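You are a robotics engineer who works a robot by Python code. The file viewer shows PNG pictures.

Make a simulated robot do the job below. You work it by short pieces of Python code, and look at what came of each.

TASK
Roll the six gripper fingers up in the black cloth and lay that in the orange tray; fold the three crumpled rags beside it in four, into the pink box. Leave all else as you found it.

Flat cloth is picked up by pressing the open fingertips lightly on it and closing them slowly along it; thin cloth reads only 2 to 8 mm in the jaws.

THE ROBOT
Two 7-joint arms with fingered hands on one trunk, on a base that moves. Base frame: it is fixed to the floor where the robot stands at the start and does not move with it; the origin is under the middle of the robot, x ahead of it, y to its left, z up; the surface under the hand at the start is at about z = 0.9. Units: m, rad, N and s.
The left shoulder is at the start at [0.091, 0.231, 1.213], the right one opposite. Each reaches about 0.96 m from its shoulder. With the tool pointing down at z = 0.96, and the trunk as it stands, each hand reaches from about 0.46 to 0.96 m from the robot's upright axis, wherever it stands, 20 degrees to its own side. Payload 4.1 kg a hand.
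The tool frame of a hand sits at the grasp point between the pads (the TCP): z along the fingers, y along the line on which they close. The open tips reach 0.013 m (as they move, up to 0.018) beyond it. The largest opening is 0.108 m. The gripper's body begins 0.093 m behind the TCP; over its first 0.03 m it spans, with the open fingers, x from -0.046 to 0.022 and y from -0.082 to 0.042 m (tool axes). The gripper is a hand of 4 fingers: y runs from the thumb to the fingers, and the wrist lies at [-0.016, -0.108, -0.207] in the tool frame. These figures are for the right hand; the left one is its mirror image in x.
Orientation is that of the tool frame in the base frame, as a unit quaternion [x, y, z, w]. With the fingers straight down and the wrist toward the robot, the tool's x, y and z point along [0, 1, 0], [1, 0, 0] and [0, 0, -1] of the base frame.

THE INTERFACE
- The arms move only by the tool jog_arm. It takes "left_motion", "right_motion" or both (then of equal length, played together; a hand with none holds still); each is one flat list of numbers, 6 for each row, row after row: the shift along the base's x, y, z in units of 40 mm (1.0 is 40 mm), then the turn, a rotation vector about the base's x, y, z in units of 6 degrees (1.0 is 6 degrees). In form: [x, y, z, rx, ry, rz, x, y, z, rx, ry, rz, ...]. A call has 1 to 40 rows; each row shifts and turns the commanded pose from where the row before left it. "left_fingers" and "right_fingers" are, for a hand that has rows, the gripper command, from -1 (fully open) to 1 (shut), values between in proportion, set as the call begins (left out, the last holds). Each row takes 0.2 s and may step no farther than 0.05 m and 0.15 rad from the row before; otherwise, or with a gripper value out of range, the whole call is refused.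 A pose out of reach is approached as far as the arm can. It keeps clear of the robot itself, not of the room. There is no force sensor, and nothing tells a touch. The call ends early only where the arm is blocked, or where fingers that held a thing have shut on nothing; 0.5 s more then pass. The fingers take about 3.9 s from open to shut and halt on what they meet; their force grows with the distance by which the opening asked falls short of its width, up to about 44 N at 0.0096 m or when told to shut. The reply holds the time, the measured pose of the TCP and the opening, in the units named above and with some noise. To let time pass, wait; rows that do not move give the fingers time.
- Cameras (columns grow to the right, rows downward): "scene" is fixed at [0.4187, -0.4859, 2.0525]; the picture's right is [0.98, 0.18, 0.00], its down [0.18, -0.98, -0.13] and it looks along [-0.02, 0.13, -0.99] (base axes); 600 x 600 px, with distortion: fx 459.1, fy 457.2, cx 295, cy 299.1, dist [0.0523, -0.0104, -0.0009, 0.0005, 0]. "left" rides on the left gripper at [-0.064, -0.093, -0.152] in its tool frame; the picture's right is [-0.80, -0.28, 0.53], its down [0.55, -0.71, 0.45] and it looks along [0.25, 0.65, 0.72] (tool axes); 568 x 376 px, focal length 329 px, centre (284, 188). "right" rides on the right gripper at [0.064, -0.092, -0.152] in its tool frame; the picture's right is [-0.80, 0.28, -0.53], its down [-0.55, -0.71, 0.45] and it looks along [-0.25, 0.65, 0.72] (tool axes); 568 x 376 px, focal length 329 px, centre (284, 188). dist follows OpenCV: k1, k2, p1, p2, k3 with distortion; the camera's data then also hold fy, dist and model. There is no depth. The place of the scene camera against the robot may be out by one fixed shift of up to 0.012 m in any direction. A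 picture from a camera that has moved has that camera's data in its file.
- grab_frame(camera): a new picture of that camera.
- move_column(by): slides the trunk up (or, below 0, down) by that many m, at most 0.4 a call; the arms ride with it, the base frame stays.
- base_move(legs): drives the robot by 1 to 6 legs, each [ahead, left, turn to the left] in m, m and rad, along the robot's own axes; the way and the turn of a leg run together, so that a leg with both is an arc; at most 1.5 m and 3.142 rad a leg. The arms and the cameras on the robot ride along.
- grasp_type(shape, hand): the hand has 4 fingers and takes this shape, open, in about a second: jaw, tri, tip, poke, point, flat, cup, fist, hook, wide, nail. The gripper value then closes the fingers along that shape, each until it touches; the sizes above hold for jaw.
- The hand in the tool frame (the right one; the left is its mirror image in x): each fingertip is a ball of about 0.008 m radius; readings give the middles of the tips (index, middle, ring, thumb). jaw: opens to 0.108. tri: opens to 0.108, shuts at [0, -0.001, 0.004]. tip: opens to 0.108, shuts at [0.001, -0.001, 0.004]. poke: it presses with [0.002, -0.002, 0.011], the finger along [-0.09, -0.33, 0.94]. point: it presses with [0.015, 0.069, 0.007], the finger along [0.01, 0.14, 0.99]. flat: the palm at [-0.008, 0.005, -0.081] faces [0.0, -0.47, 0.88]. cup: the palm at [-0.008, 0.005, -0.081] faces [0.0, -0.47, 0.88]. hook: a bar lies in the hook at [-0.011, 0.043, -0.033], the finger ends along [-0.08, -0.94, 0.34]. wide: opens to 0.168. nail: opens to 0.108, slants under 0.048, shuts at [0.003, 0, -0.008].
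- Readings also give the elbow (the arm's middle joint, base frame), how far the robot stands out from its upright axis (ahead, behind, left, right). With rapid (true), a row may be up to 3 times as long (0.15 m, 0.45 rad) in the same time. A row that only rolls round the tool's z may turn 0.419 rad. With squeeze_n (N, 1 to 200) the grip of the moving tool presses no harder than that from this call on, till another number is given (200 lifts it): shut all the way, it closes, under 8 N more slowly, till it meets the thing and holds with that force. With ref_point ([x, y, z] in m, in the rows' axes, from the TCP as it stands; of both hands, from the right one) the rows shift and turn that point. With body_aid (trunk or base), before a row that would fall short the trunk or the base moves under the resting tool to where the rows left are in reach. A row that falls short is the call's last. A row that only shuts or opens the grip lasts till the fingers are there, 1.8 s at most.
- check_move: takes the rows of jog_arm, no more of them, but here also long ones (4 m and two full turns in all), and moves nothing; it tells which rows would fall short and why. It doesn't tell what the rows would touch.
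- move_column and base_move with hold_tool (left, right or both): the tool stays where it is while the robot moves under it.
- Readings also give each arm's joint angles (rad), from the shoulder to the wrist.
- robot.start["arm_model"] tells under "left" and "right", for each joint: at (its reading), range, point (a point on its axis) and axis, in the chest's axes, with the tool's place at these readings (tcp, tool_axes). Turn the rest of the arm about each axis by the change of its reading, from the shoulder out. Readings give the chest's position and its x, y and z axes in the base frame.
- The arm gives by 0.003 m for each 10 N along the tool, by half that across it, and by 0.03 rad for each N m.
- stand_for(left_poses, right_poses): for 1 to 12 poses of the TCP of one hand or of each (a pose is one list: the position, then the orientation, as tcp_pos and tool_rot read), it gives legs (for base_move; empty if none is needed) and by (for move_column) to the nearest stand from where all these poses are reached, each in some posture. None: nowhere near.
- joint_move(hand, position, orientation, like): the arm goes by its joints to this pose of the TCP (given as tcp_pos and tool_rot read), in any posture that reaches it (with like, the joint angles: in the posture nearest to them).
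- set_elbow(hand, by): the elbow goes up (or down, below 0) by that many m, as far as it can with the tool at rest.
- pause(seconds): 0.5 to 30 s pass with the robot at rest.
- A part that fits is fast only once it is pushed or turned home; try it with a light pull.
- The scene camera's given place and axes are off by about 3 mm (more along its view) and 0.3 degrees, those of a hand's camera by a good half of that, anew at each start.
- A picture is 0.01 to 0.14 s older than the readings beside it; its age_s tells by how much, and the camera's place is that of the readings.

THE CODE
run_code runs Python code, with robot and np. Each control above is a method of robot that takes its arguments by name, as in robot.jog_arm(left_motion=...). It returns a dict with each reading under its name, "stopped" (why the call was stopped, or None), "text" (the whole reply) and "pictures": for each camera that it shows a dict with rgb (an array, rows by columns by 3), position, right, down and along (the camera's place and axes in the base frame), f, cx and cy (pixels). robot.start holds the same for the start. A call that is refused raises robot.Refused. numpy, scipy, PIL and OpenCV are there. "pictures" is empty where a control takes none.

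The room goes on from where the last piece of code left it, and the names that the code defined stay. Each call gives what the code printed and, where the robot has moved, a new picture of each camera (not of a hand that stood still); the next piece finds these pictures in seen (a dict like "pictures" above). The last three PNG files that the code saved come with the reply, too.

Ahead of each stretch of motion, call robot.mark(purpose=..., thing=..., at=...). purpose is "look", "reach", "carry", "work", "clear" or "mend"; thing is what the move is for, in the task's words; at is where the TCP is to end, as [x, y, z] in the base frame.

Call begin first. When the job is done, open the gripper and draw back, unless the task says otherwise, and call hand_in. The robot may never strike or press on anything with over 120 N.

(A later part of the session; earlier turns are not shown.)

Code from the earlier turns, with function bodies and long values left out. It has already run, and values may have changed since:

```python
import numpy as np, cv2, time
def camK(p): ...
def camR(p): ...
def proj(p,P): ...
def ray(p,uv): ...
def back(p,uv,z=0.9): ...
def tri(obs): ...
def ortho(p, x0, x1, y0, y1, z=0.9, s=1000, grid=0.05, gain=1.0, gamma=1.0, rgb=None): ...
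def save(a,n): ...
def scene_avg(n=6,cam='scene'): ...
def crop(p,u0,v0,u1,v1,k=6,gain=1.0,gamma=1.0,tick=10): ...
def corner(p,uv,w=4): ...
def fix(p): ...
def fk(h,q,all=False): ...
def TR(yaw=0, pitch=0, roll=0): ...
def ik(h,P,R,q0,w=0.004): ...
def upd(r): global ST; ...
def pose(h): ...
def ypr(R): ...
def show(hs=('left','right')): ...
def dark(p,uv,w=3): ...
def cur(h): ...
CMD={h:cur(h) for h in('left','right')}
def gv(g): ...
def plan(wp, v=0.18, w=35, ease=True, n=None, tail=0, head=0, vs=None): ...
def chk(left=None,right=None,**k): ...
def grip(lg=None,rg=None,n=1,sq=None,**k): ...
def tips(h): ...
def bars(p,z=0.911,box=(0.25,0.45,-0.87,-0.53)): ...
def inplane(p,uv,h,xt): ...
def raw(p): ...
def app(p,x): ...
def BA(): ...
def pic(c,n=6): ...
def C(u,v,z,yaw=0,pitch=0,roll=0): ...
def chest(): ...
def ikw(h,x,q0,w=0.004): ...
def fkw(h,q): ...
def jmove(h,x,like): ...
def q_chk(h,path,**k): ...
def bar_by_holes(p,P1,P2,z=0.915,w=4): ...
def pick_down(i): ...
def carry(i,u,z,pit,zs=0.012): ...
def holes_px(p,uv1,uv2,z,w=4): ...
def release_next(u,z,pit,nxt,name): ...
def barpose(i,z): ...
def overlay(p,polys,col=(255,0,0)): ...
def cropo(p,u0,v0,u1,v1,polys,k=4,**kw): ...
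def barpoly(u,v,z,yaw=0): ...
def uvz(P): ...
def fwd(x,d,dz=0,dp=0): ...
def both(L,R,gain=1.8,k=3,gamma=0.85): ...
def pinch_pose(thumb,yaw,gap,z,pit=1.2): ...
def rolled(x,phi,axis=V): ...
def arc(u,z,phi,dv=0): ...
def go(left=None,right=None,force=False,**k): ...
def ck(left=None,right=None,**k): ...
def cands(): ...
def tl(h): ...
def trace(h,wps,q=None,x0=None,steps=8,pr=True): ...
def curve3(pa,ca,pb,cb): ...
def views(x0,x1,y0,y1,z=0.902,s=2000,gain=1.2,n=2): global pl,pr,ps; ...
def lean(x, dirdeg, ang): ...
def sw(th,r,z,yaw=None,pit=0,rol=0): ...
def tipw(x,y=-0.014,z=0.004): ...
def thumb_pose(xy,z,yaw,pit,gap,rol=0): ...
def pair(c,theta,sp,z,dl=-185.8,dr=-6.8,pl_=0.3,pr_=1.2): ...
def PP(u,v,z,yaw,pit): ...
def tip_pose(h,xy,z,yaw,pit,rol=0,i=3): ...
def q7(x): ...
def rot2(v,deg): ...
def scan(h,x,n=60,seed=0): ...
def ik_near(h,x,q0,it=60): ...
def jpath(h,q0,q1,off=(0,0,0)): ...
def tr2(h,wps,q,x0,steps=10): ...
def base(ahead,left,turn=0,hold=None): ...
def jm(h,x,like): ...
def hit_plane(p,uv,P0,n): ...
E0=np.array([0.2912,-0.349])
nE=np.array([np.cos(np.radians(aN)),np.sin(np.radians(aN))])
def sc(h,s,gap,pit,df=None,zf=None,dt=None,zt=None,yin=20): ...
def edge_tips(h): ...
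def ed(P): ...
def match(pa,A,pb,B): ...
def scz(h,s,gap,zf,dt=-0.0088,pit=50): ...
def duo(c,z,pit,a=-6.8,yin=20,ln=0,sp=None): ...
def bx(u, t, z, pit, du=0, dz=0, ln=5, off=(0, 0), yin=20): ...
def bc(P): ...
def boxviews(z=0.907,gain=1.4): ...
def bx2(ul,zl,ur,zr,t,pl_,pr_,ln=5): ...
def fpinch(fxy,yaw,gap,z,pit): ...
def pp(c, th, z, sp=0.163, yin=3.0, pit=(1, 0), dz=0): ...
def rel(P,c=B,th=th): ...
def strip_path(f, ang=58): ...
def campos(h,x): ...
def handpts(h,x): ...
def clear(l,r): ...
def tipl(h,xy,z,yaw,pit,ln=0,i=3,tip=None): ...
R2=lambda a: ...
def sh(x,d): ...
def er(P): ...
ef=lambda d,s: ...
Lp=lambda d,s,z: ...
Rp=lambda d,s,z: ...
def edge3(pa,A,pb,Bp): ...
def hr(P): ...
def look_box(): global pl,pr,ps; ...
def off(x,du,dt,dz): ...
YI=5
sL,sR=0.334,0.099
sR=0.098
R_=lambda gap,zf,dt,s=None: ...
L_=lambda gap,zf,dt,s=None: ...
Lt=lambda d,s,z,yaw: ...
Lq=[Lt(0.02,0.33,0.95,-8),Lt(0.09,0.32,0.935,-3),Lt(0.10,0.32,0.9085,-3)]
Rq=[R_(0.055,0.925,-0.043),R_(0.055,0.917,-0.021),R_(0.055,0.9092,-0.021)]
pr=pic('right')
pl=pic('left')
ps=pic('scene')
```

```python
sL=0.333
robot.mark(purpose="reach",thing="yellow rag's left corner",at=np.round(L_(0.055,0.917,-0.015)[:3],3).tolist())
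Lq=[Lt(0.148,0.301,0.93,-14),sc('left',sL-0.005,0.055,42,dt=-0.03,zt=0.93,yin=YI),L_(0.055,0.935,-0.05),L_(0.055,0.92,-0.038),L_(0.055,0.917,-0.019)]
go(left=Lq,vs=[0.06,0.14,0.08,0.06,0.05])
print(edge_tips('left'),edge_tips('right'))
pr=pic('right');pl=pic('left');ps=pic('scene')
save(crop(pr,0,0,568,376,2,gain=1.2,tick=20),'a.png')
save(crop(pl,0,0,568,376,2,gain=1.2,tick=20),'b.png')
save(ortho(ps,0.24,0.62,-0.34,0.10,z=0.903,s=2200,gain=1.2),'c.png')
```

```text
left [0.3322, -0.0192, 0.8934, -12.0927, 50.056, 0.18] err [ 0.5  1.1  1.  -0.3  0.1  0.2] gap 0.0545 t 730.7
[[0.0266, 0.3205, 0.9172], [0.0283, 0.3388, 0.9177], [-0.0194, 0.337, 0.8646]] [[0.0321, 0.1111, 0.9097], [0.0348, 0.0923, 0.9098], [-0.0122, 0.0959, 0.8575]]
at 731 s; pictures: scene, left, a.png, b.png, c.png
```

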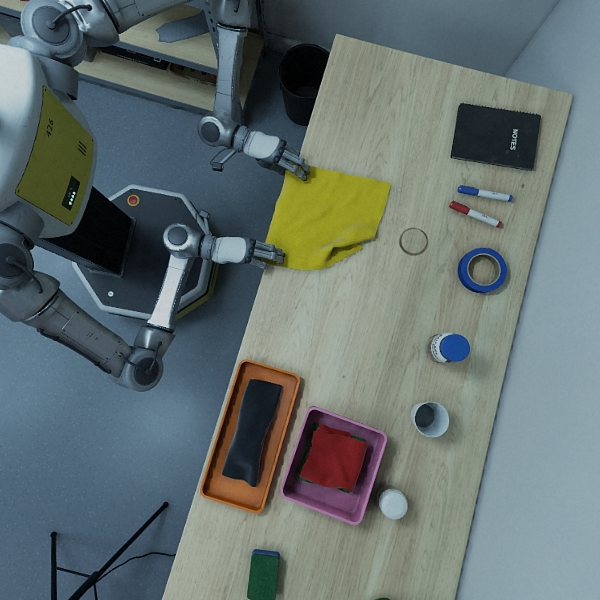

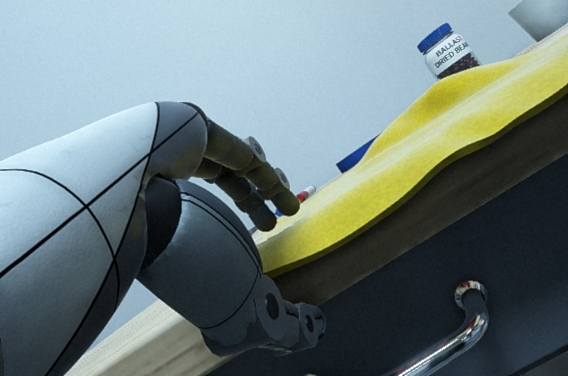

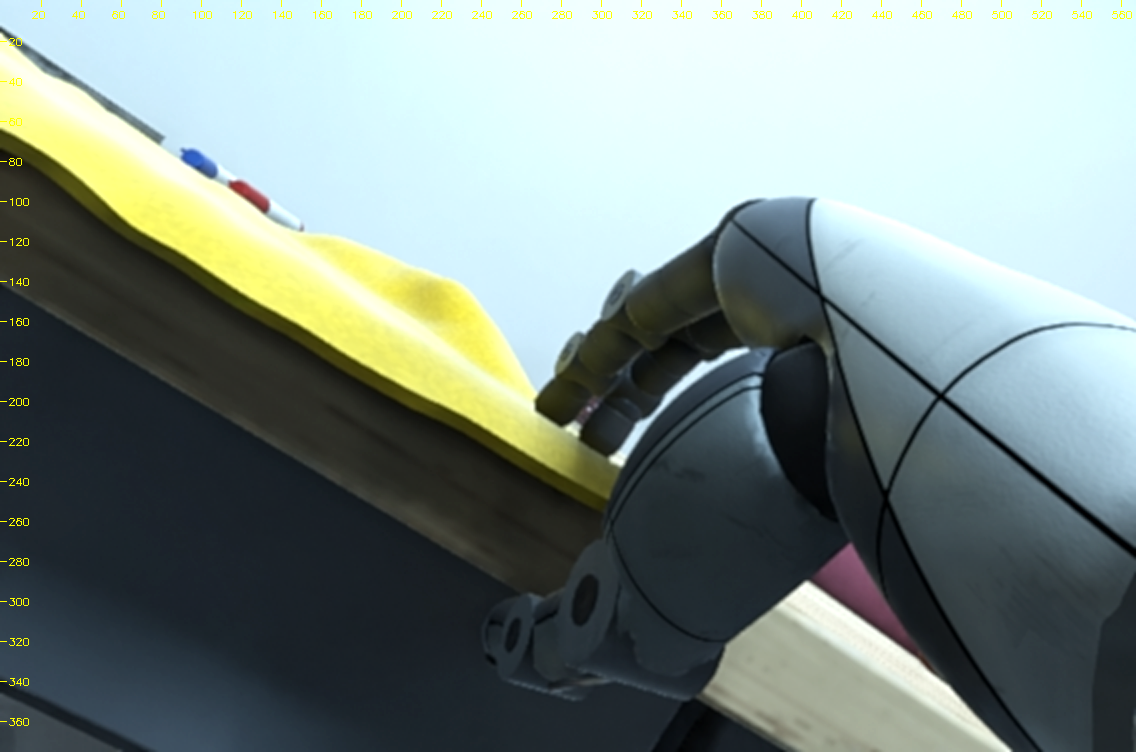

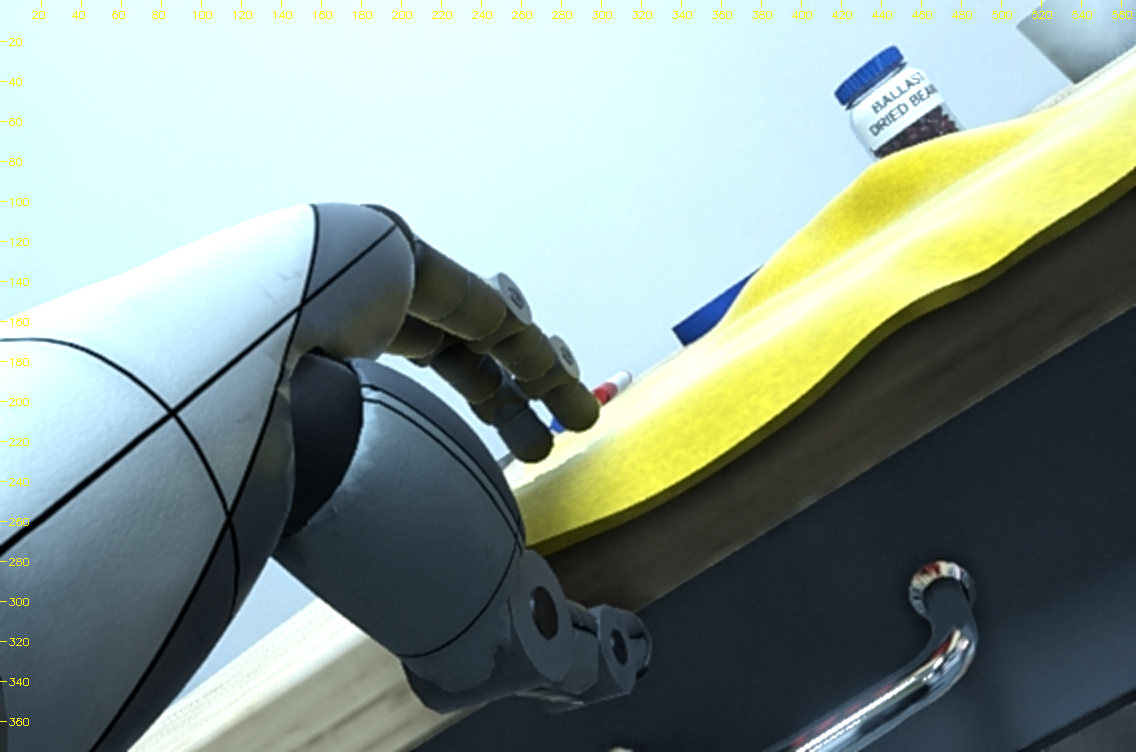

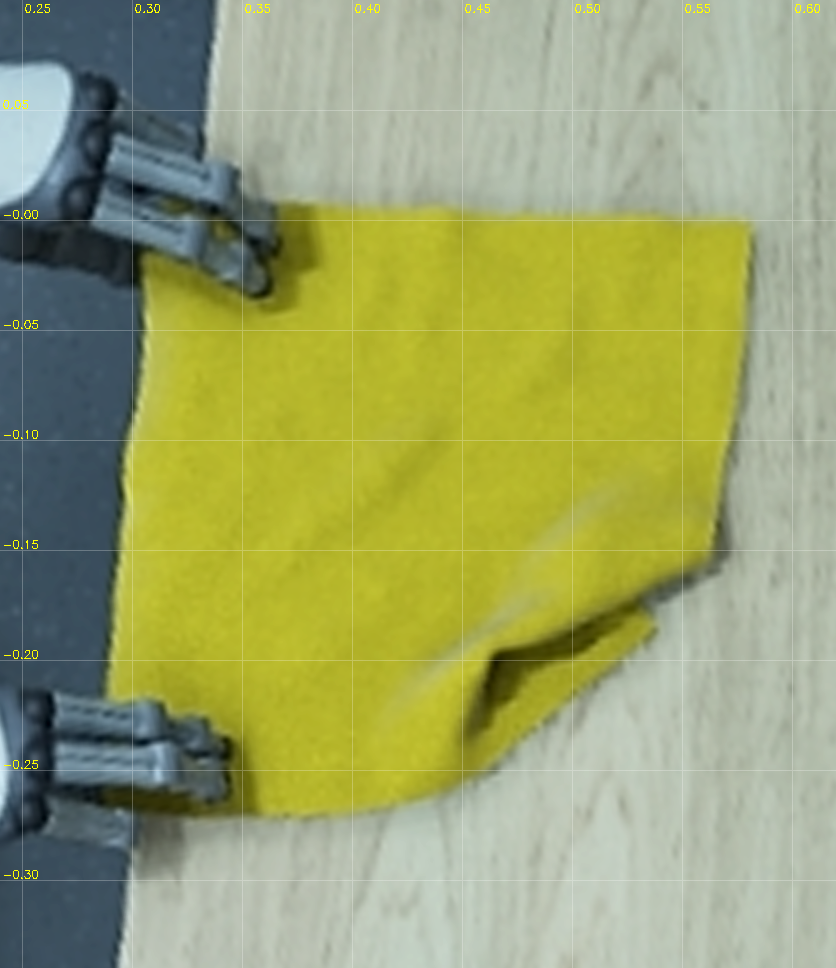

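```python
sL=0.331; sR=0.100
robot.mark(purpose="work",thing="pinch the yellow rag's two corners",at=np.round(L_(0.004,0.913,-0.016)[:3],3).tolist())
go(left=[L_(0.055,0.917,-0.0148)],right=[R_(0.055,0.916,-0.0125)],n=2,ease=False)
go(left=[L_(0.02,0.9128,-0.0142)],right=[R_(0.02,0.9122,-0.012)],lg=0.02,rg=0.02,n=7,ease=False,tail=1)
print(edge_tips('left'),edge_tips('right'))
pr=pic('right');pl=pic('left')
save(crop(pr,100,120,380,340,3,gain=1.4,tick=20),'a.png')
save(crop(pl,200,120,480,340,3,gain=1.4,tick=20),'b.png')
```

```text
left [0.3364, -0.0223, 0.8934, -12.0927, 50.056, 0.18] err [ 0.8  0.4  1.  -0.3  0.1  0.2] gap 0.0545 t 731.6
  right [0.3124, -0.2496, 0.8923, -2.1903, 49.8614, 0.4819] err [ 1.4 -0.7  0.9 -0.4 -0.1  0.5] gap 0.054 t 731.6
  left [0.3256, -0.0197, 0.9027, -12.0927, 50.056, 0.18] err [ 0.4  0.8  1.1 -0.3  0.1  0.2] gap 0.0194 t 733.7
  right [0.3021, -0.2494, 0.9021, -2.1933, 50.0082, 0.4867] err [ 1.9 -0.8  1.1 -0.4  0.   0.5] gap 0.0211 t 733.7
[[0.0044, 0.3208, 0.9114], [0.0072, 0.3389, 0.9109], [-0.013, 0.3316, 0.8915]] [[0.0091, 0.1097, 0.9107], [0.0117, 0.0919, 0.9108], [-0.0082, 0.0999, 0.8922]]
at 734 s; pictures: scene, right, left, a.png, b.png
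```

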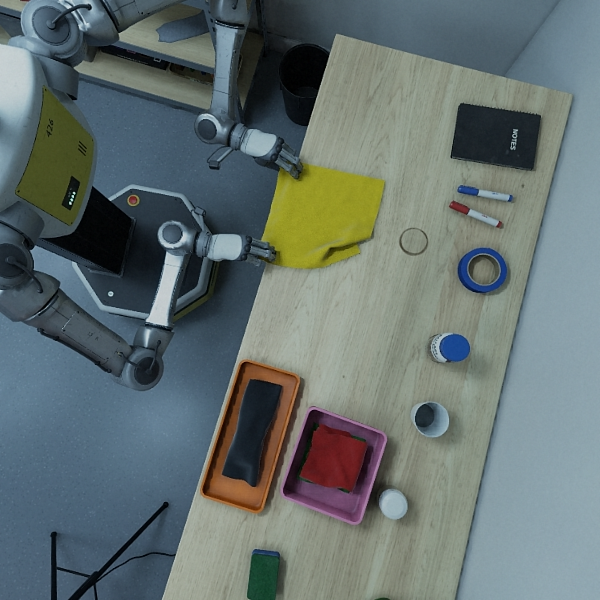

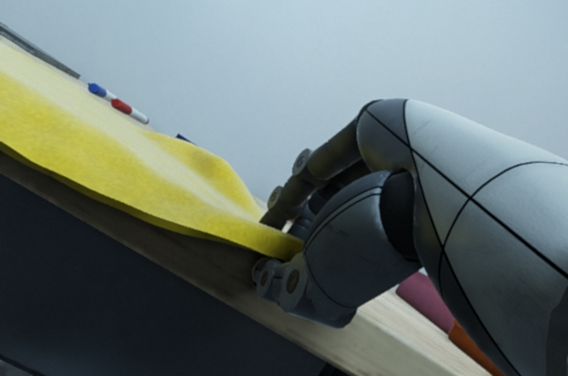

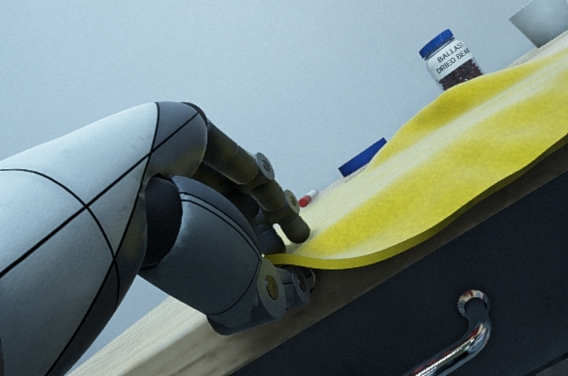

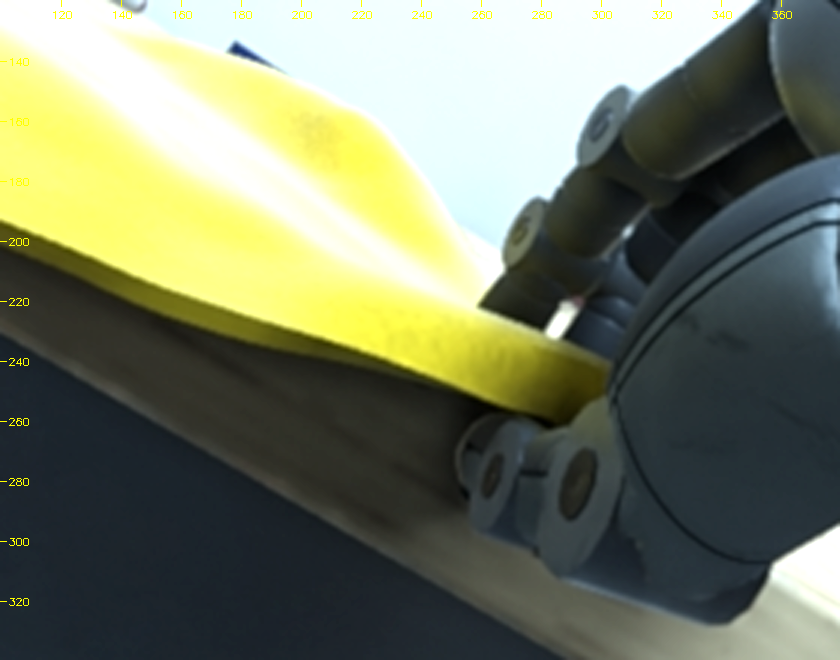

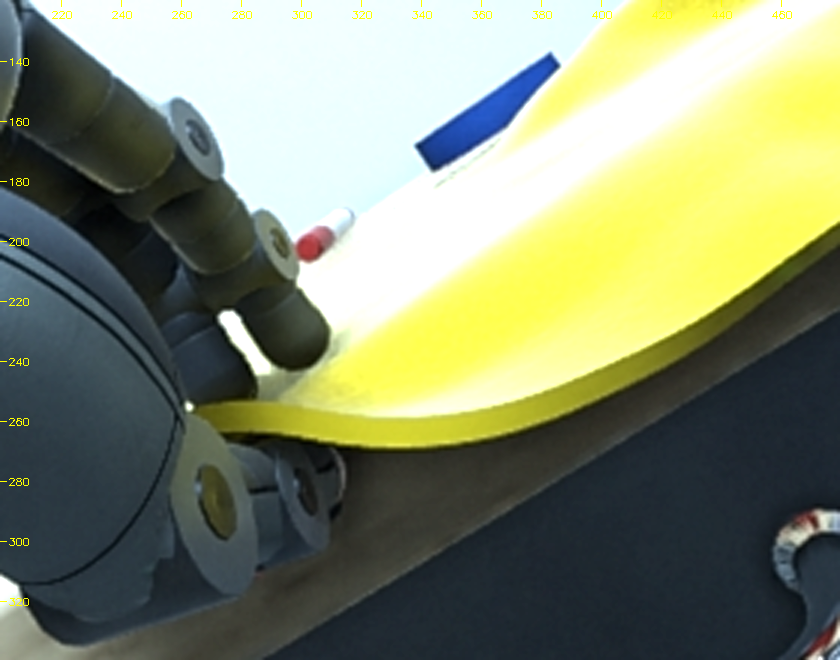

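```python
go(left=[L_(0.012,0.917,-0.0155),L_(0.004,0.918,-0.017)],right=[R_(0.012,0.917,-0.0135),R_(0.004,0.918,-0.0145)],lg=0,rg=0,sq=15,n=5,ease=False,tail=3)
print(edge_tips('left'),edge_tips('right'));print(tl('left'),tl('right'))
pr=pic('right');pl=pic('left');ps=pic('scene')
save(crop(pr,100,120,380,340,3,gain=1.4,tick=20),'a.png')
save(crop(pl,200,120,480,340,3,gain=1.4,tick=20),'b.png')
save(ortho(ps,0.24,0.62,-0.34,0.10,z=0.903,s=2200,gain=1.2),'c.png')
print(np.linalg.norm(cur('left')[:3]-cur('right')[:3]))
```

```text
left [0.3185, -0.0182, 0.9136, -12.0927, 50.056, 0.18] err [ 1.1  0.9  0.7 -0.3  0.1  0.2] gap 0.0054 t 735.8
  right [0.2945, -0.2487, 0.9135, -2.1933, 50.0082, 0.4867] err [ 1.9 -0.6  0.6 -0.4  0.   0.5] gap 0.0065 t 735.8
[[-0.0052, 0.3222, 0.9153], [-0.0054, 0.3418, 0.9163], [-0.0155, 0.3312, 0.9081]] [[-0.0005, 0.1098, 0.9175], [-0.0018, 0.0912, 0.9178], [-0.0124, 0.1017, 0.9083]]
[[-0.0088, 0.0063, 0.0048], [0.0107, 0.0057, 0.0027], [0.0264, -0.0049, -0.0698], [-0.0008, -0.0064, 0.0009]] [[0.0091, 0.0088, 0.0043], [-0.0093, 0.0072, 0.0018], [-0.0268, -0.005, -0.0707], [0.002, -0.0063, 0.0006]]
0.23174611107848175
at 736 s; pictures: scene, right, left, a.png, b.png, c.png
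```

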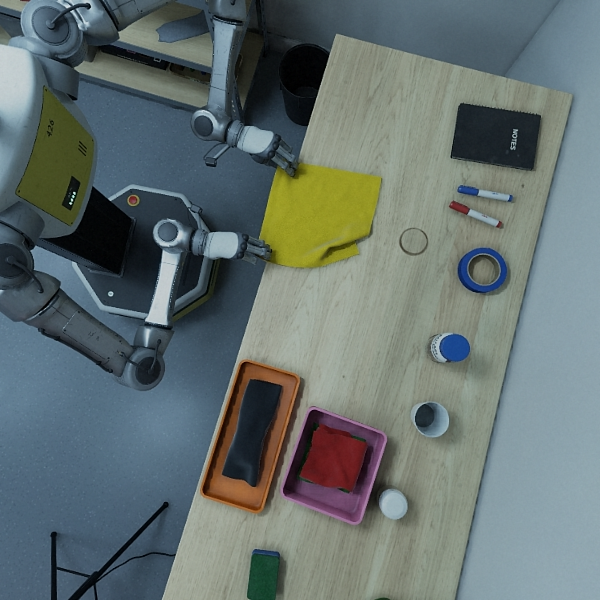

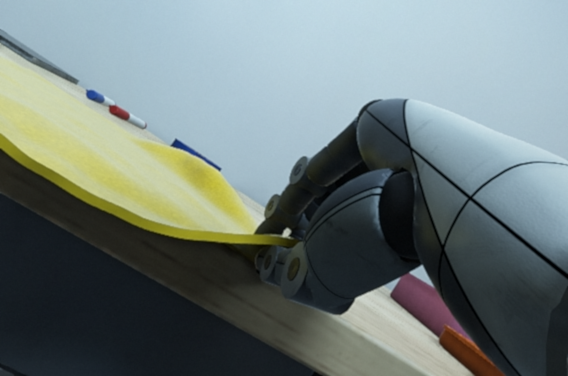

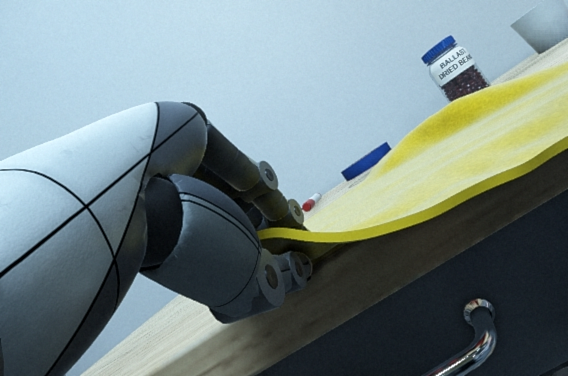

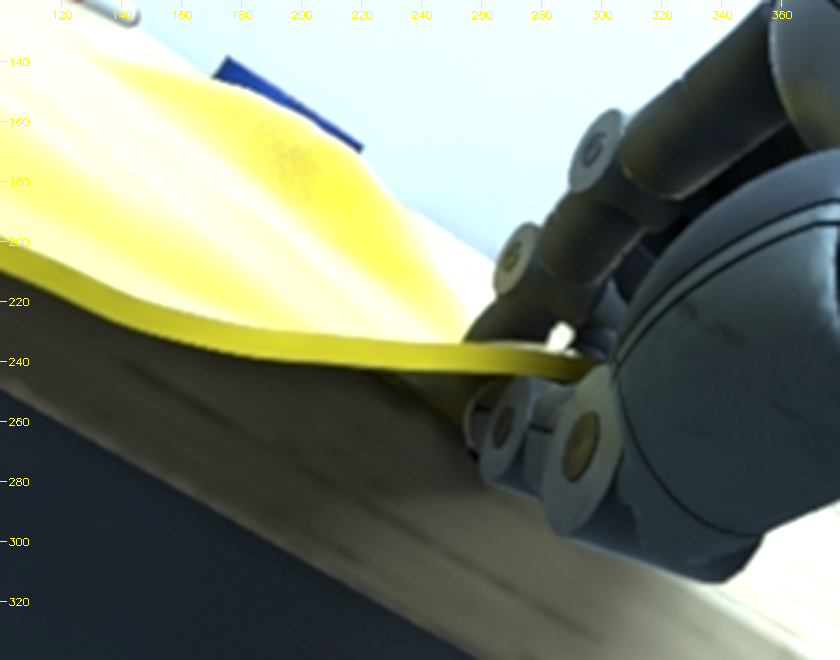

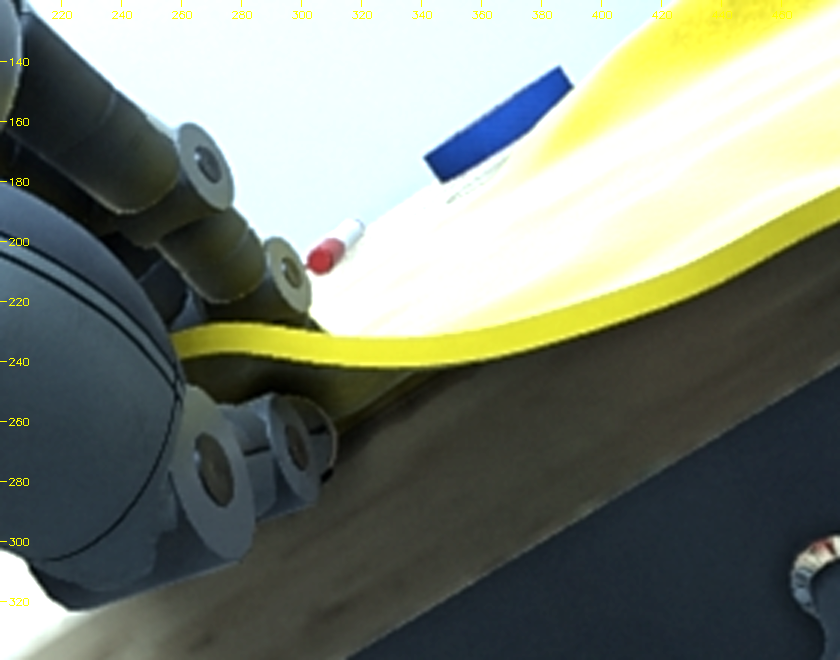

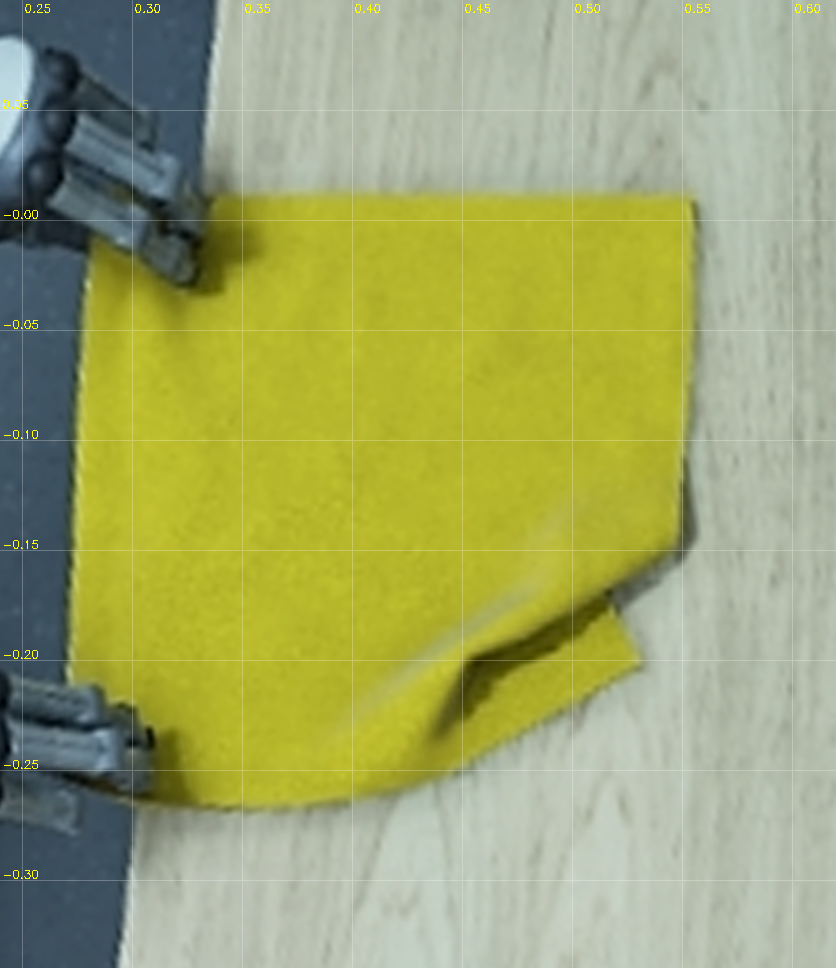

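```python
SP=0.2305
c0=(cur('left')[:2]+cur('right')[:2])/2; print(c0)
def dy(c,th,z,pit,du=0,dz=0,yin=5):
    l,r=duo(c,z,pit,a=th,yin=yin,sp=np.sqrt(SP**2-du**2-dz**2)); nn=np.array([np.cos(np.radians(th)),np.sin(np.radians(th))])
    l[:2]+=nn*du/2;r[:2]-=nn*du/2;l[2]+=dz/2;r[2]-=dz/2; return l,r
th=28; n=np.array([np.cos(np.radians(th)),np.sin(np.radians(th))]); t_=np.array([-n[1],n[0]]); B=np.array([0.425,-0.20])
W=[dy(c0+0.006*nE,-6.5,0.96,46),dy((0.35,-0.15),0,1.06,32),dy((0.39,-0.19),14,1.14,22),dy(B-0.03*n,th,1.185,15,dz=-0.003)]
W2=[dy(B+0.03*n,th,1.12,15),dy(B+0.14*n,th,1.02,15),dy(B+0.03*n,th,0.93,20)]
print([clear(*w) for w in W+W2])
print(ck(left=[w[0] for w in W+W2],right=[w[1] for w in W+W2]))
robot.mark(purpose="work",thing="hang the yellow rag by one edge",at=np.round(W[-1][0][:3],3).tolist())
go(left=[w[0] for w in W],right=[w[1] for w in W],vs=[0.07,0.11,0.12,0.1])
show();print(tl('left'),tl('right'))
```

```text
[ 0.3065 -0.1335]
[(np.float64(0.133), 10, 10), (np.float64(0.131), 10, 10), (np.float64(0.128), 10, 10), (np.float64(0.125), 10, 10), (np.float64(0.125), 10, 10), (np.float64(0.125), 10, 10), (np.float64(0.127), 10, 10)]
(22, 'every row is in reach')
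  left [0.3454, -0.112, 1.1835, 22.6876, 15.0507, 0.2156] err [ 1.   0.3  0.  -0.3  0.1  0.2] gap 0.003 t 740.8
  right [0.4542, -0.317, 1.1873, 32.9624, 15.3177, 0.2153] err [ 1.6 -1.2  0.8 -0.   0.3  0.2] gap 0.003 t 740.8
left [0.3454, -0.112, 1.1835] [22.7 15.1  0.2] gap 0.003 q [2.114, 0.888, -1.696, 2.227, 1.225, -1.609, 2.15] elb [0.119, 0.17, 1.437]
right [0.4542, -0.317, 1.1873] [33.  15.3  0.2] gap 0.003 q [1.203, 0.878, -0.604, 1.895, 1.108, -1.316, 0.555] elb [0.144, -0.637, 1.168]
t 740.8 stopped None base [-0.2637, -0.1871, -0.007] chest [-0.2558, -0.1863, 1.1874]
[[-0.0099, 0.0059, 0.0039], [0.0099, 0.0052, 0.004], [0.0268, -0.0042, -0.0707], [-0.0011, -0.0082, 0.0027]] [[0.0101, 0.0062, 0.0042], [-0.0099, 0.0052, 0.0029], [-0.0268, -0.005, -0.0707], [0.0021, -0.0065, 0.0022]]
at 741 s; pictures: scene, right, left
```

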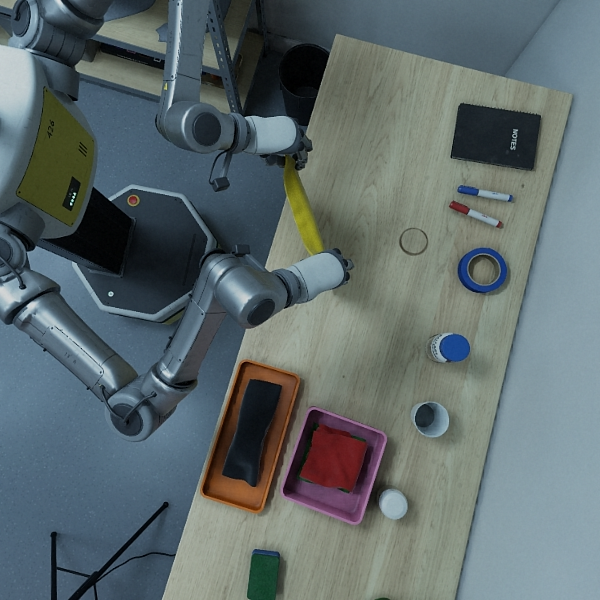

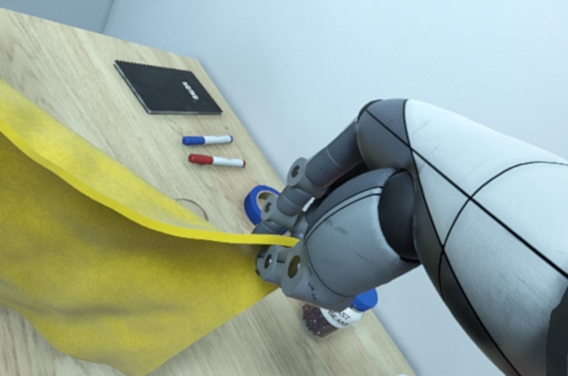

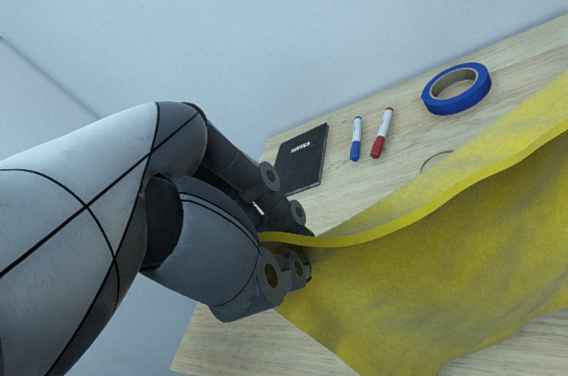

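```python
pr=pic('right');pl=pic('left');ps=pic('scene')
save(crop(pr,0,60,360,376,3,gain=1.4,tick=20),'a.png')
save(crop(pl,240,60,568,376,3,gain=1.4,tick=20),'b.png')
save(crop(ps,260,130,370,300,6,gain=1.5,tick=10),'c.png')
cm=(cur('left')[:3]+cur('right')[:3])/2
def hr(P): P=np.array(P).ravel(); return np.round([(P[:2]-cm[:2])@n,(P[:2]-cm[:2])@t_,P[2]-cm[2]],3)
for p,uvs in ((pr,[(0,305),(28,316),(55,346),(90,360),(135,375),(160,365),(275,290)]),(pl,[(275,308),(360,375),(440,372),(470,352),(510,335),(540,315),(567,308)])):
    for uv in uvs:
        print(uv,[hr(hit_plane(p,uv,np.r_[cm[:2]+d*n,1],np.r_[n,0])).tolist() for d in (-0.01,0.0,0.015)])
```

```text
(0, 305) [[-0.01, 0.013, -0.206], [0.0, 0.02, -0.233], [0.015, 0.029, -0.272]]
(28, 316) [[-0.01, -0.01, -0.199], [-0.0, -0.005, -0.224], [0.015, 0.001, -0.263]]
(55, 346) [[-0.01, -0.039, -0.223], [-0.0, -0.037, -0.251], [0.015, -0.035, -0.292]]
(90, 360) [[-0.01, -0.07, -0.213], [-0.0, -0.071, -0.24], [0.015, -0.071, -0.28]]
(135, 375) [[-0.01, -0.108, -0.196], [0.0, -0.112, -0.221], [0.015, -0.117, -0.259]]
(160, 365) [[-0.01, -0.116, -0.158], [-0.0, -0.12, -0.181], [0.015, -0.126, -0.214]]
(275, 290) [[-0.01, -0.128, -0.014], [0.0, -0.133, -0.025], [0.015, -0.141, -0.041]]
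(275, 308) [[-0.01, 0.143, -0.021], [-0.0, 0.15, -0.032], [0.015, 0.159, -0.049]]
(360, 375) [[-0.01, 0.149, -0.136], [0.0, 0.155, -0.157], [0.015, 0.166, -0.187]]
(440, 372) [[-0.01, 0.103, -0.201], [0.0, 0.106, -0.226], [0.015, 0.111, -0.265]]
(470, 352) [[-0.01, 0.072, -0.197], [-0.0, 0.073, -0.222], [0.015, 0.074, -0.26]]
(510, 335) [[-0.01, 0.038, -0.207], [0.0, 0.036, -0.233], [0.015, 0.033, -0.272]]
(540, 315) [[-0.01, 0.01, -0.203], [0.0, 0.006, -0.229], [0.015, -0.0, -0.267]]
(567, 308) [[-0.01, -0.011, -0.217], [0.0, -0.017, -0.243], [0.015, -0.026, -0.284]]
at 743 s; pictures: a.png, b.png, c.png
```

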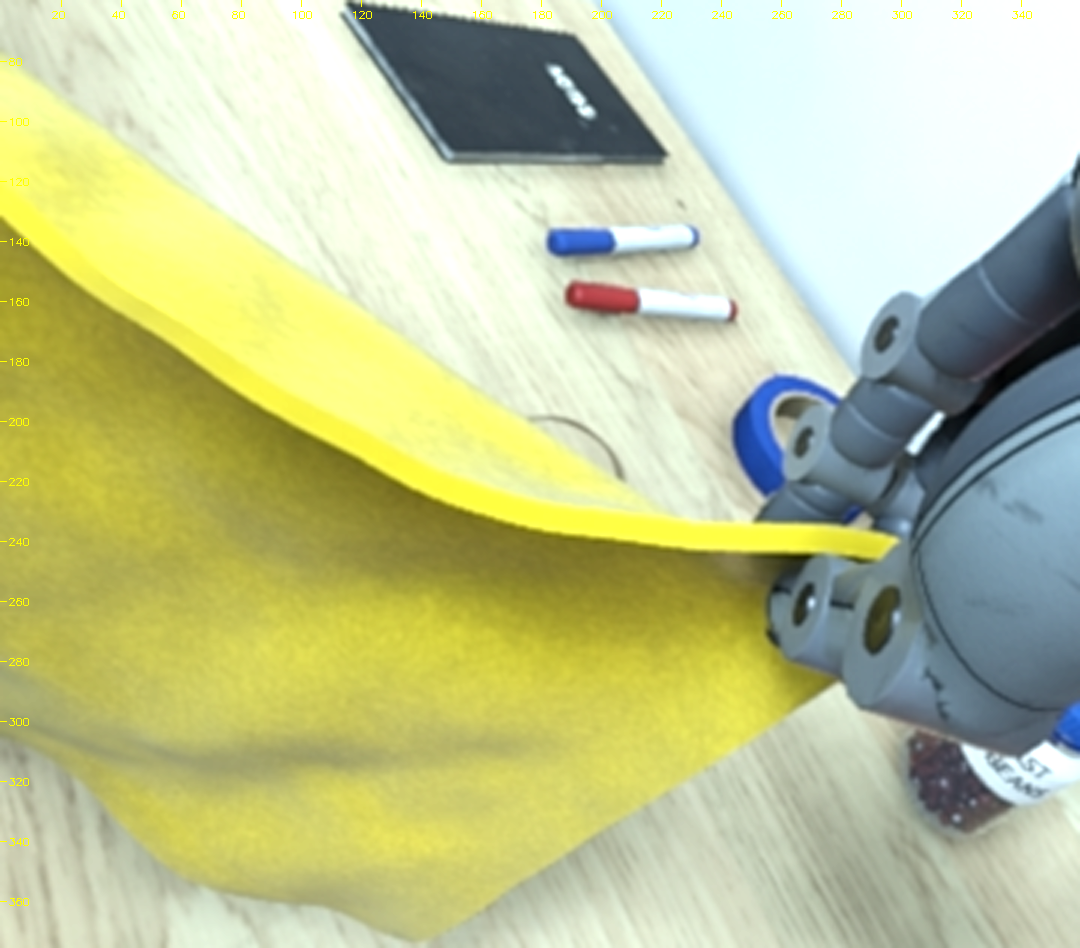

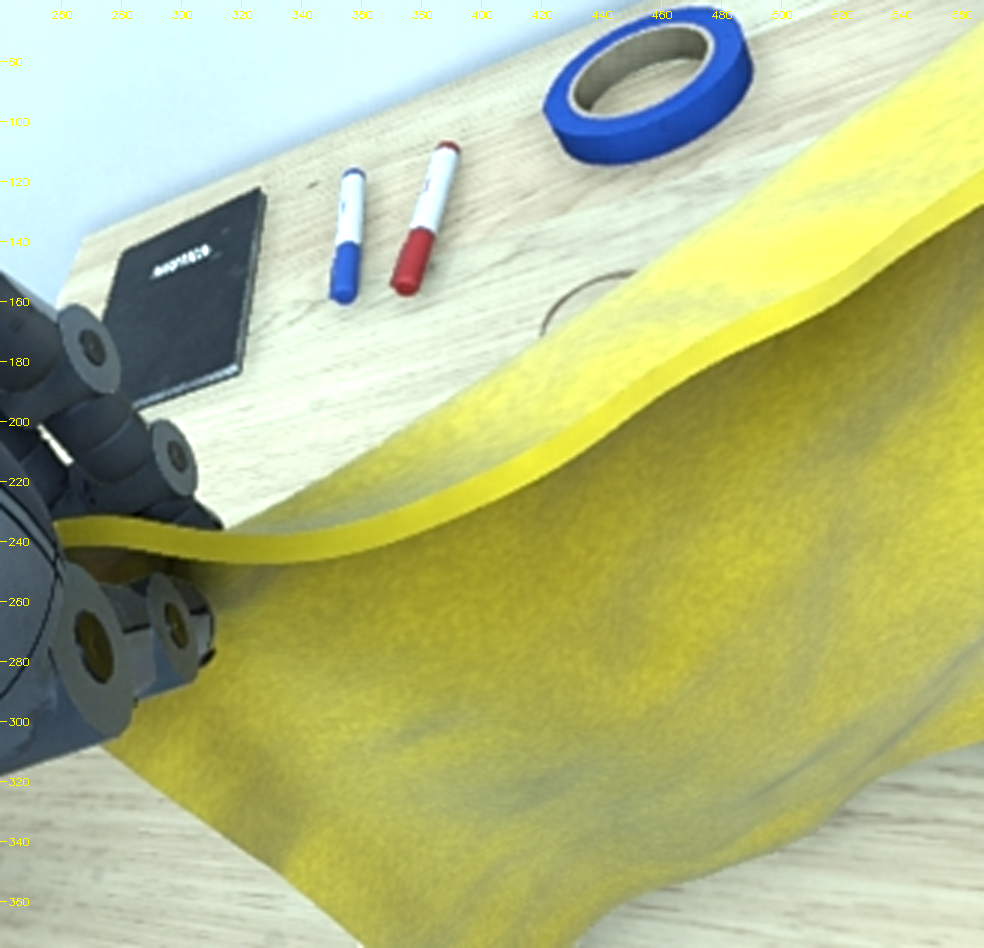

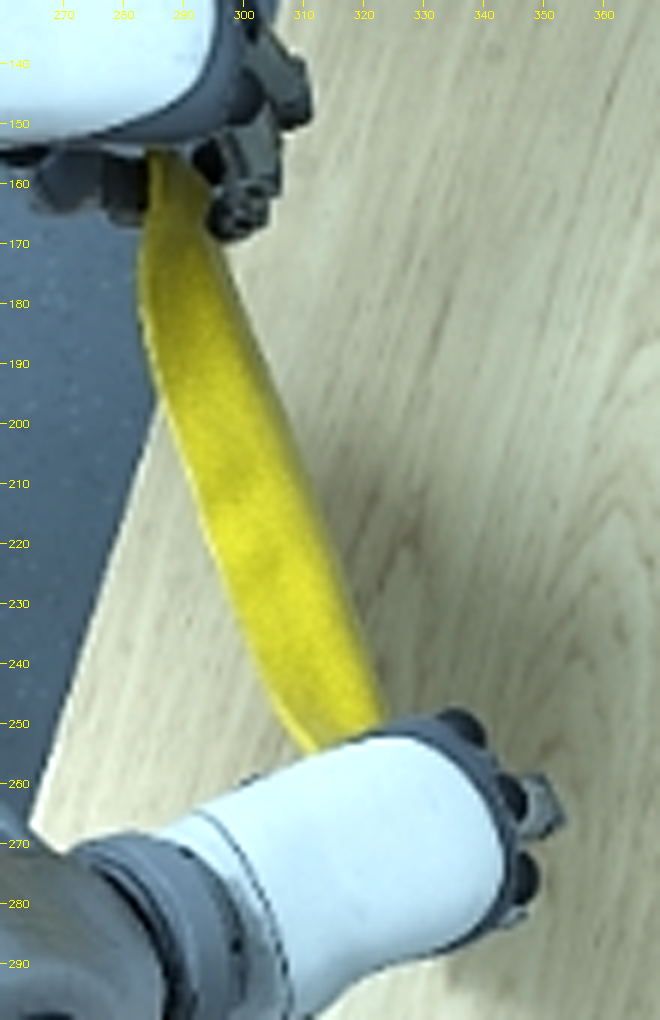

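```python
W=[dy(B+0.025*n,th,1.14,15,dz=-0.004),dy(B+0.095*n,th,1.09,15,dz=-0.005),dy(B+0.15*n,th,1.025,15,dz=-0.006)]
robot.mark(purpose="work",thing="fold the yellow rag in half",at=np.round(W[-1][0][:3],3).tolist())
go(left=[w[0] for w in W],right=[w[1] for w in W],v=0.13)
views(0.30,0.68,-0.38,0.04,z=0.903,s=2200,gain=1.1)
```

```text
left [0.5045, -0.0274, 1.0224, 22.7005, 15.1137, 0.1176] err [ 1.1  0.5  0.4 -0.3  0.1  0.1] gap 0.003 t 746.1
  right [0.6137, -0.2317, 1.0283, 32.9624, 15.3177, 0.2153] err [ 2.2 -0.4  0.3 -0.   0.3  0.2] gap 0.003 t 746.1
at 746 s; pictures: scene, right, left, a.png, b.png, c.png
```

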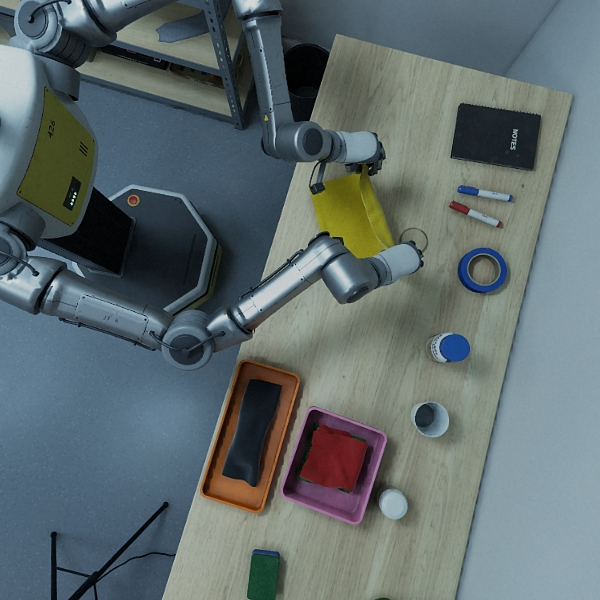

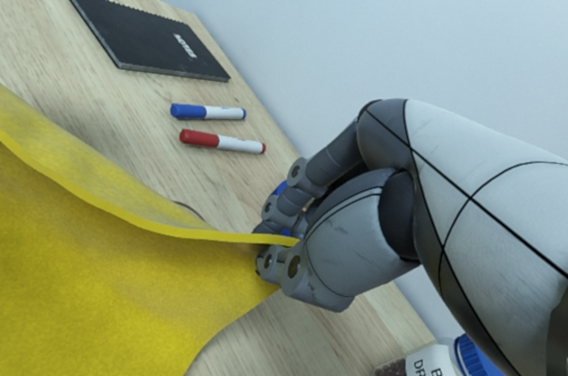

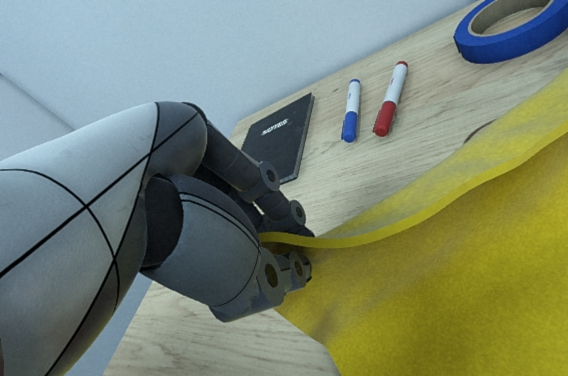

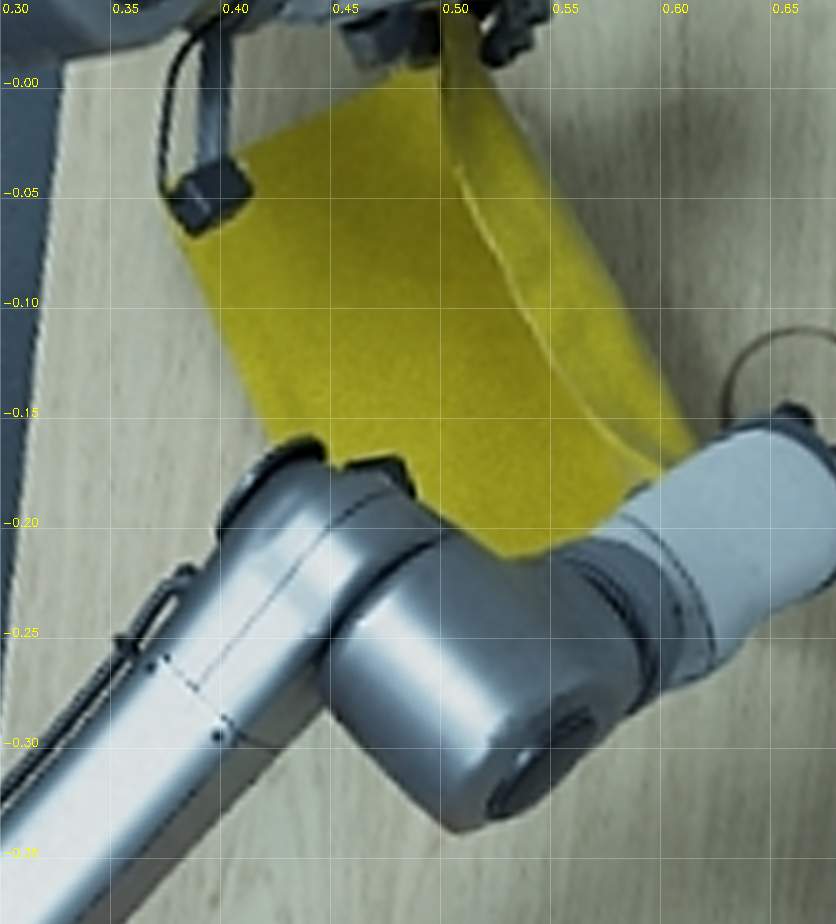

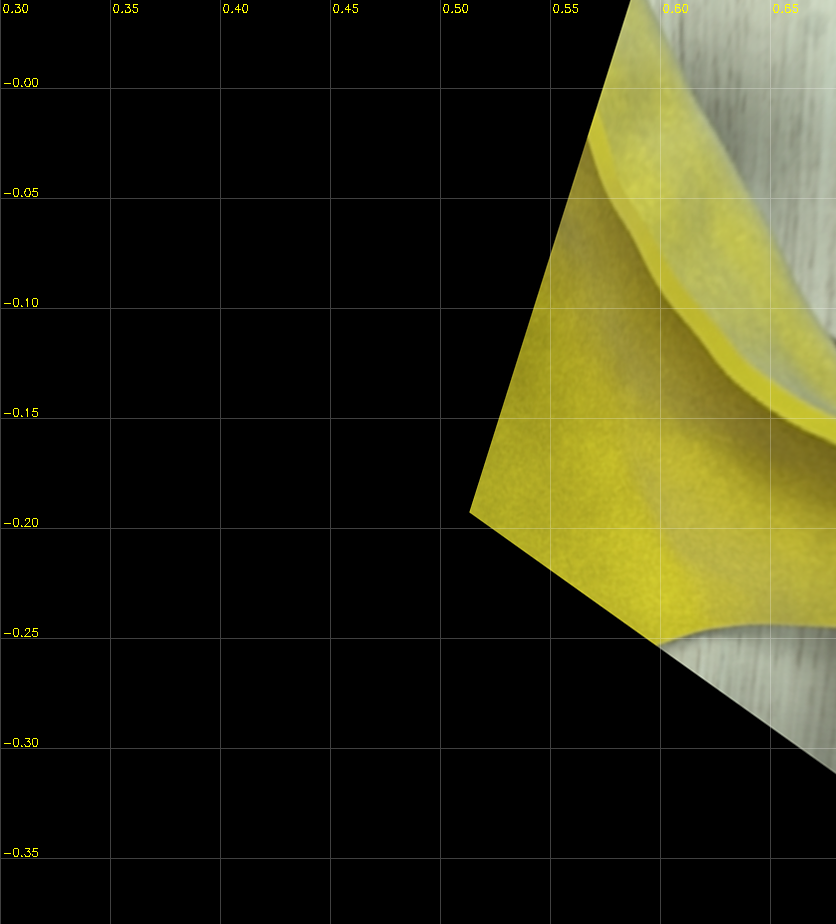

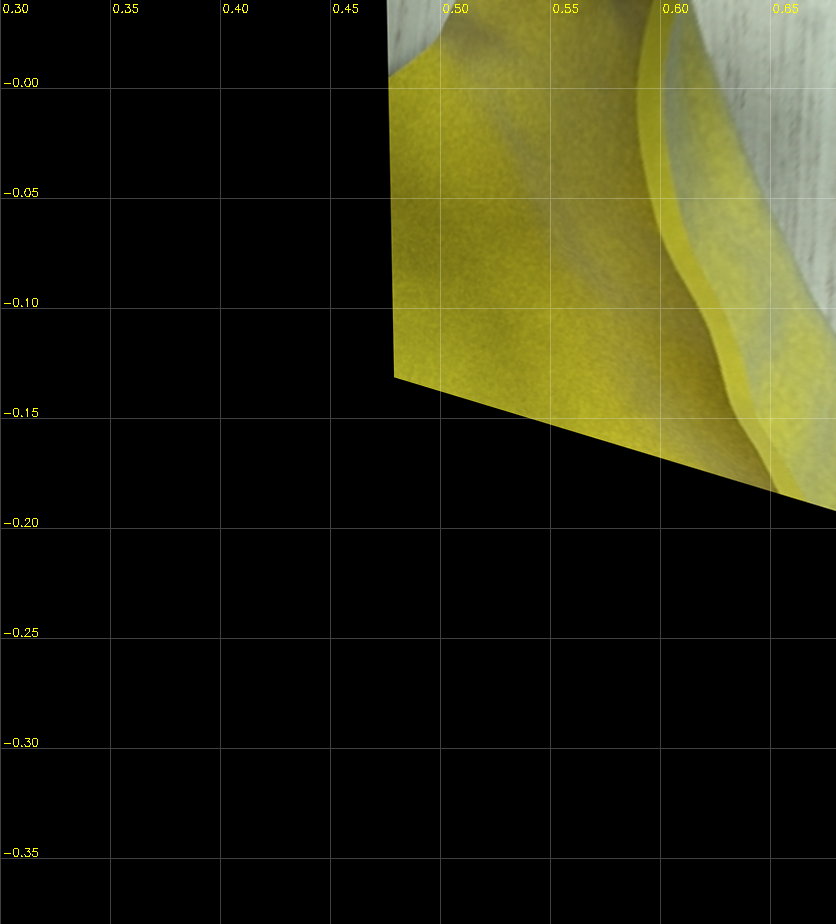

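```python
th=24.5; n=np.array([np.cos(np.radians(th)),np.sin(np.radians(th))]); t_=np.array([-n[1],n[0]]); B=np.array([0.432,-0.180])
W=[dy(B+0.115*n-0.006*t_,26,1.012,15,du=0.003,dz=-0.005),dy(B+0.075*n,th,0.987,16,du=0.007,dz=-0.004),dy(B+0.044*n,th,0.956,18,du=0.009,dz=-0.002),dy(B+0.034*n,th,0.936,20,du=0.009)]
robot.mark(purpose="work",thing="fold the yellow rag in half",at=np.round(W[-1][0][:3],3).tolist())
go(left=[w[0] for w in W],right=[w[1] for w in W],v=0.08)
views(0.30,0.68,-0.38,0.04,z=0.905,s=2200,gain=1.1)
```

```text
left [0.42, -0.0595, 0.9371, 19.1464, 19.8357, 0.1235] err [ 0.7 -0.3  1.1 -0.4 -0.2  0.1] gap 0.003 t 749.0
  right [0.5081, -0.2742, 0.9368, 29.1231, 20.1603, 0.4921] err [ 1.5 -1.6  0.8 -0.4  0.2  0.5] gap 0.0027 t 749.0
at 749 s; pictures: scene, right, left, a.png, b.png, c.png
```

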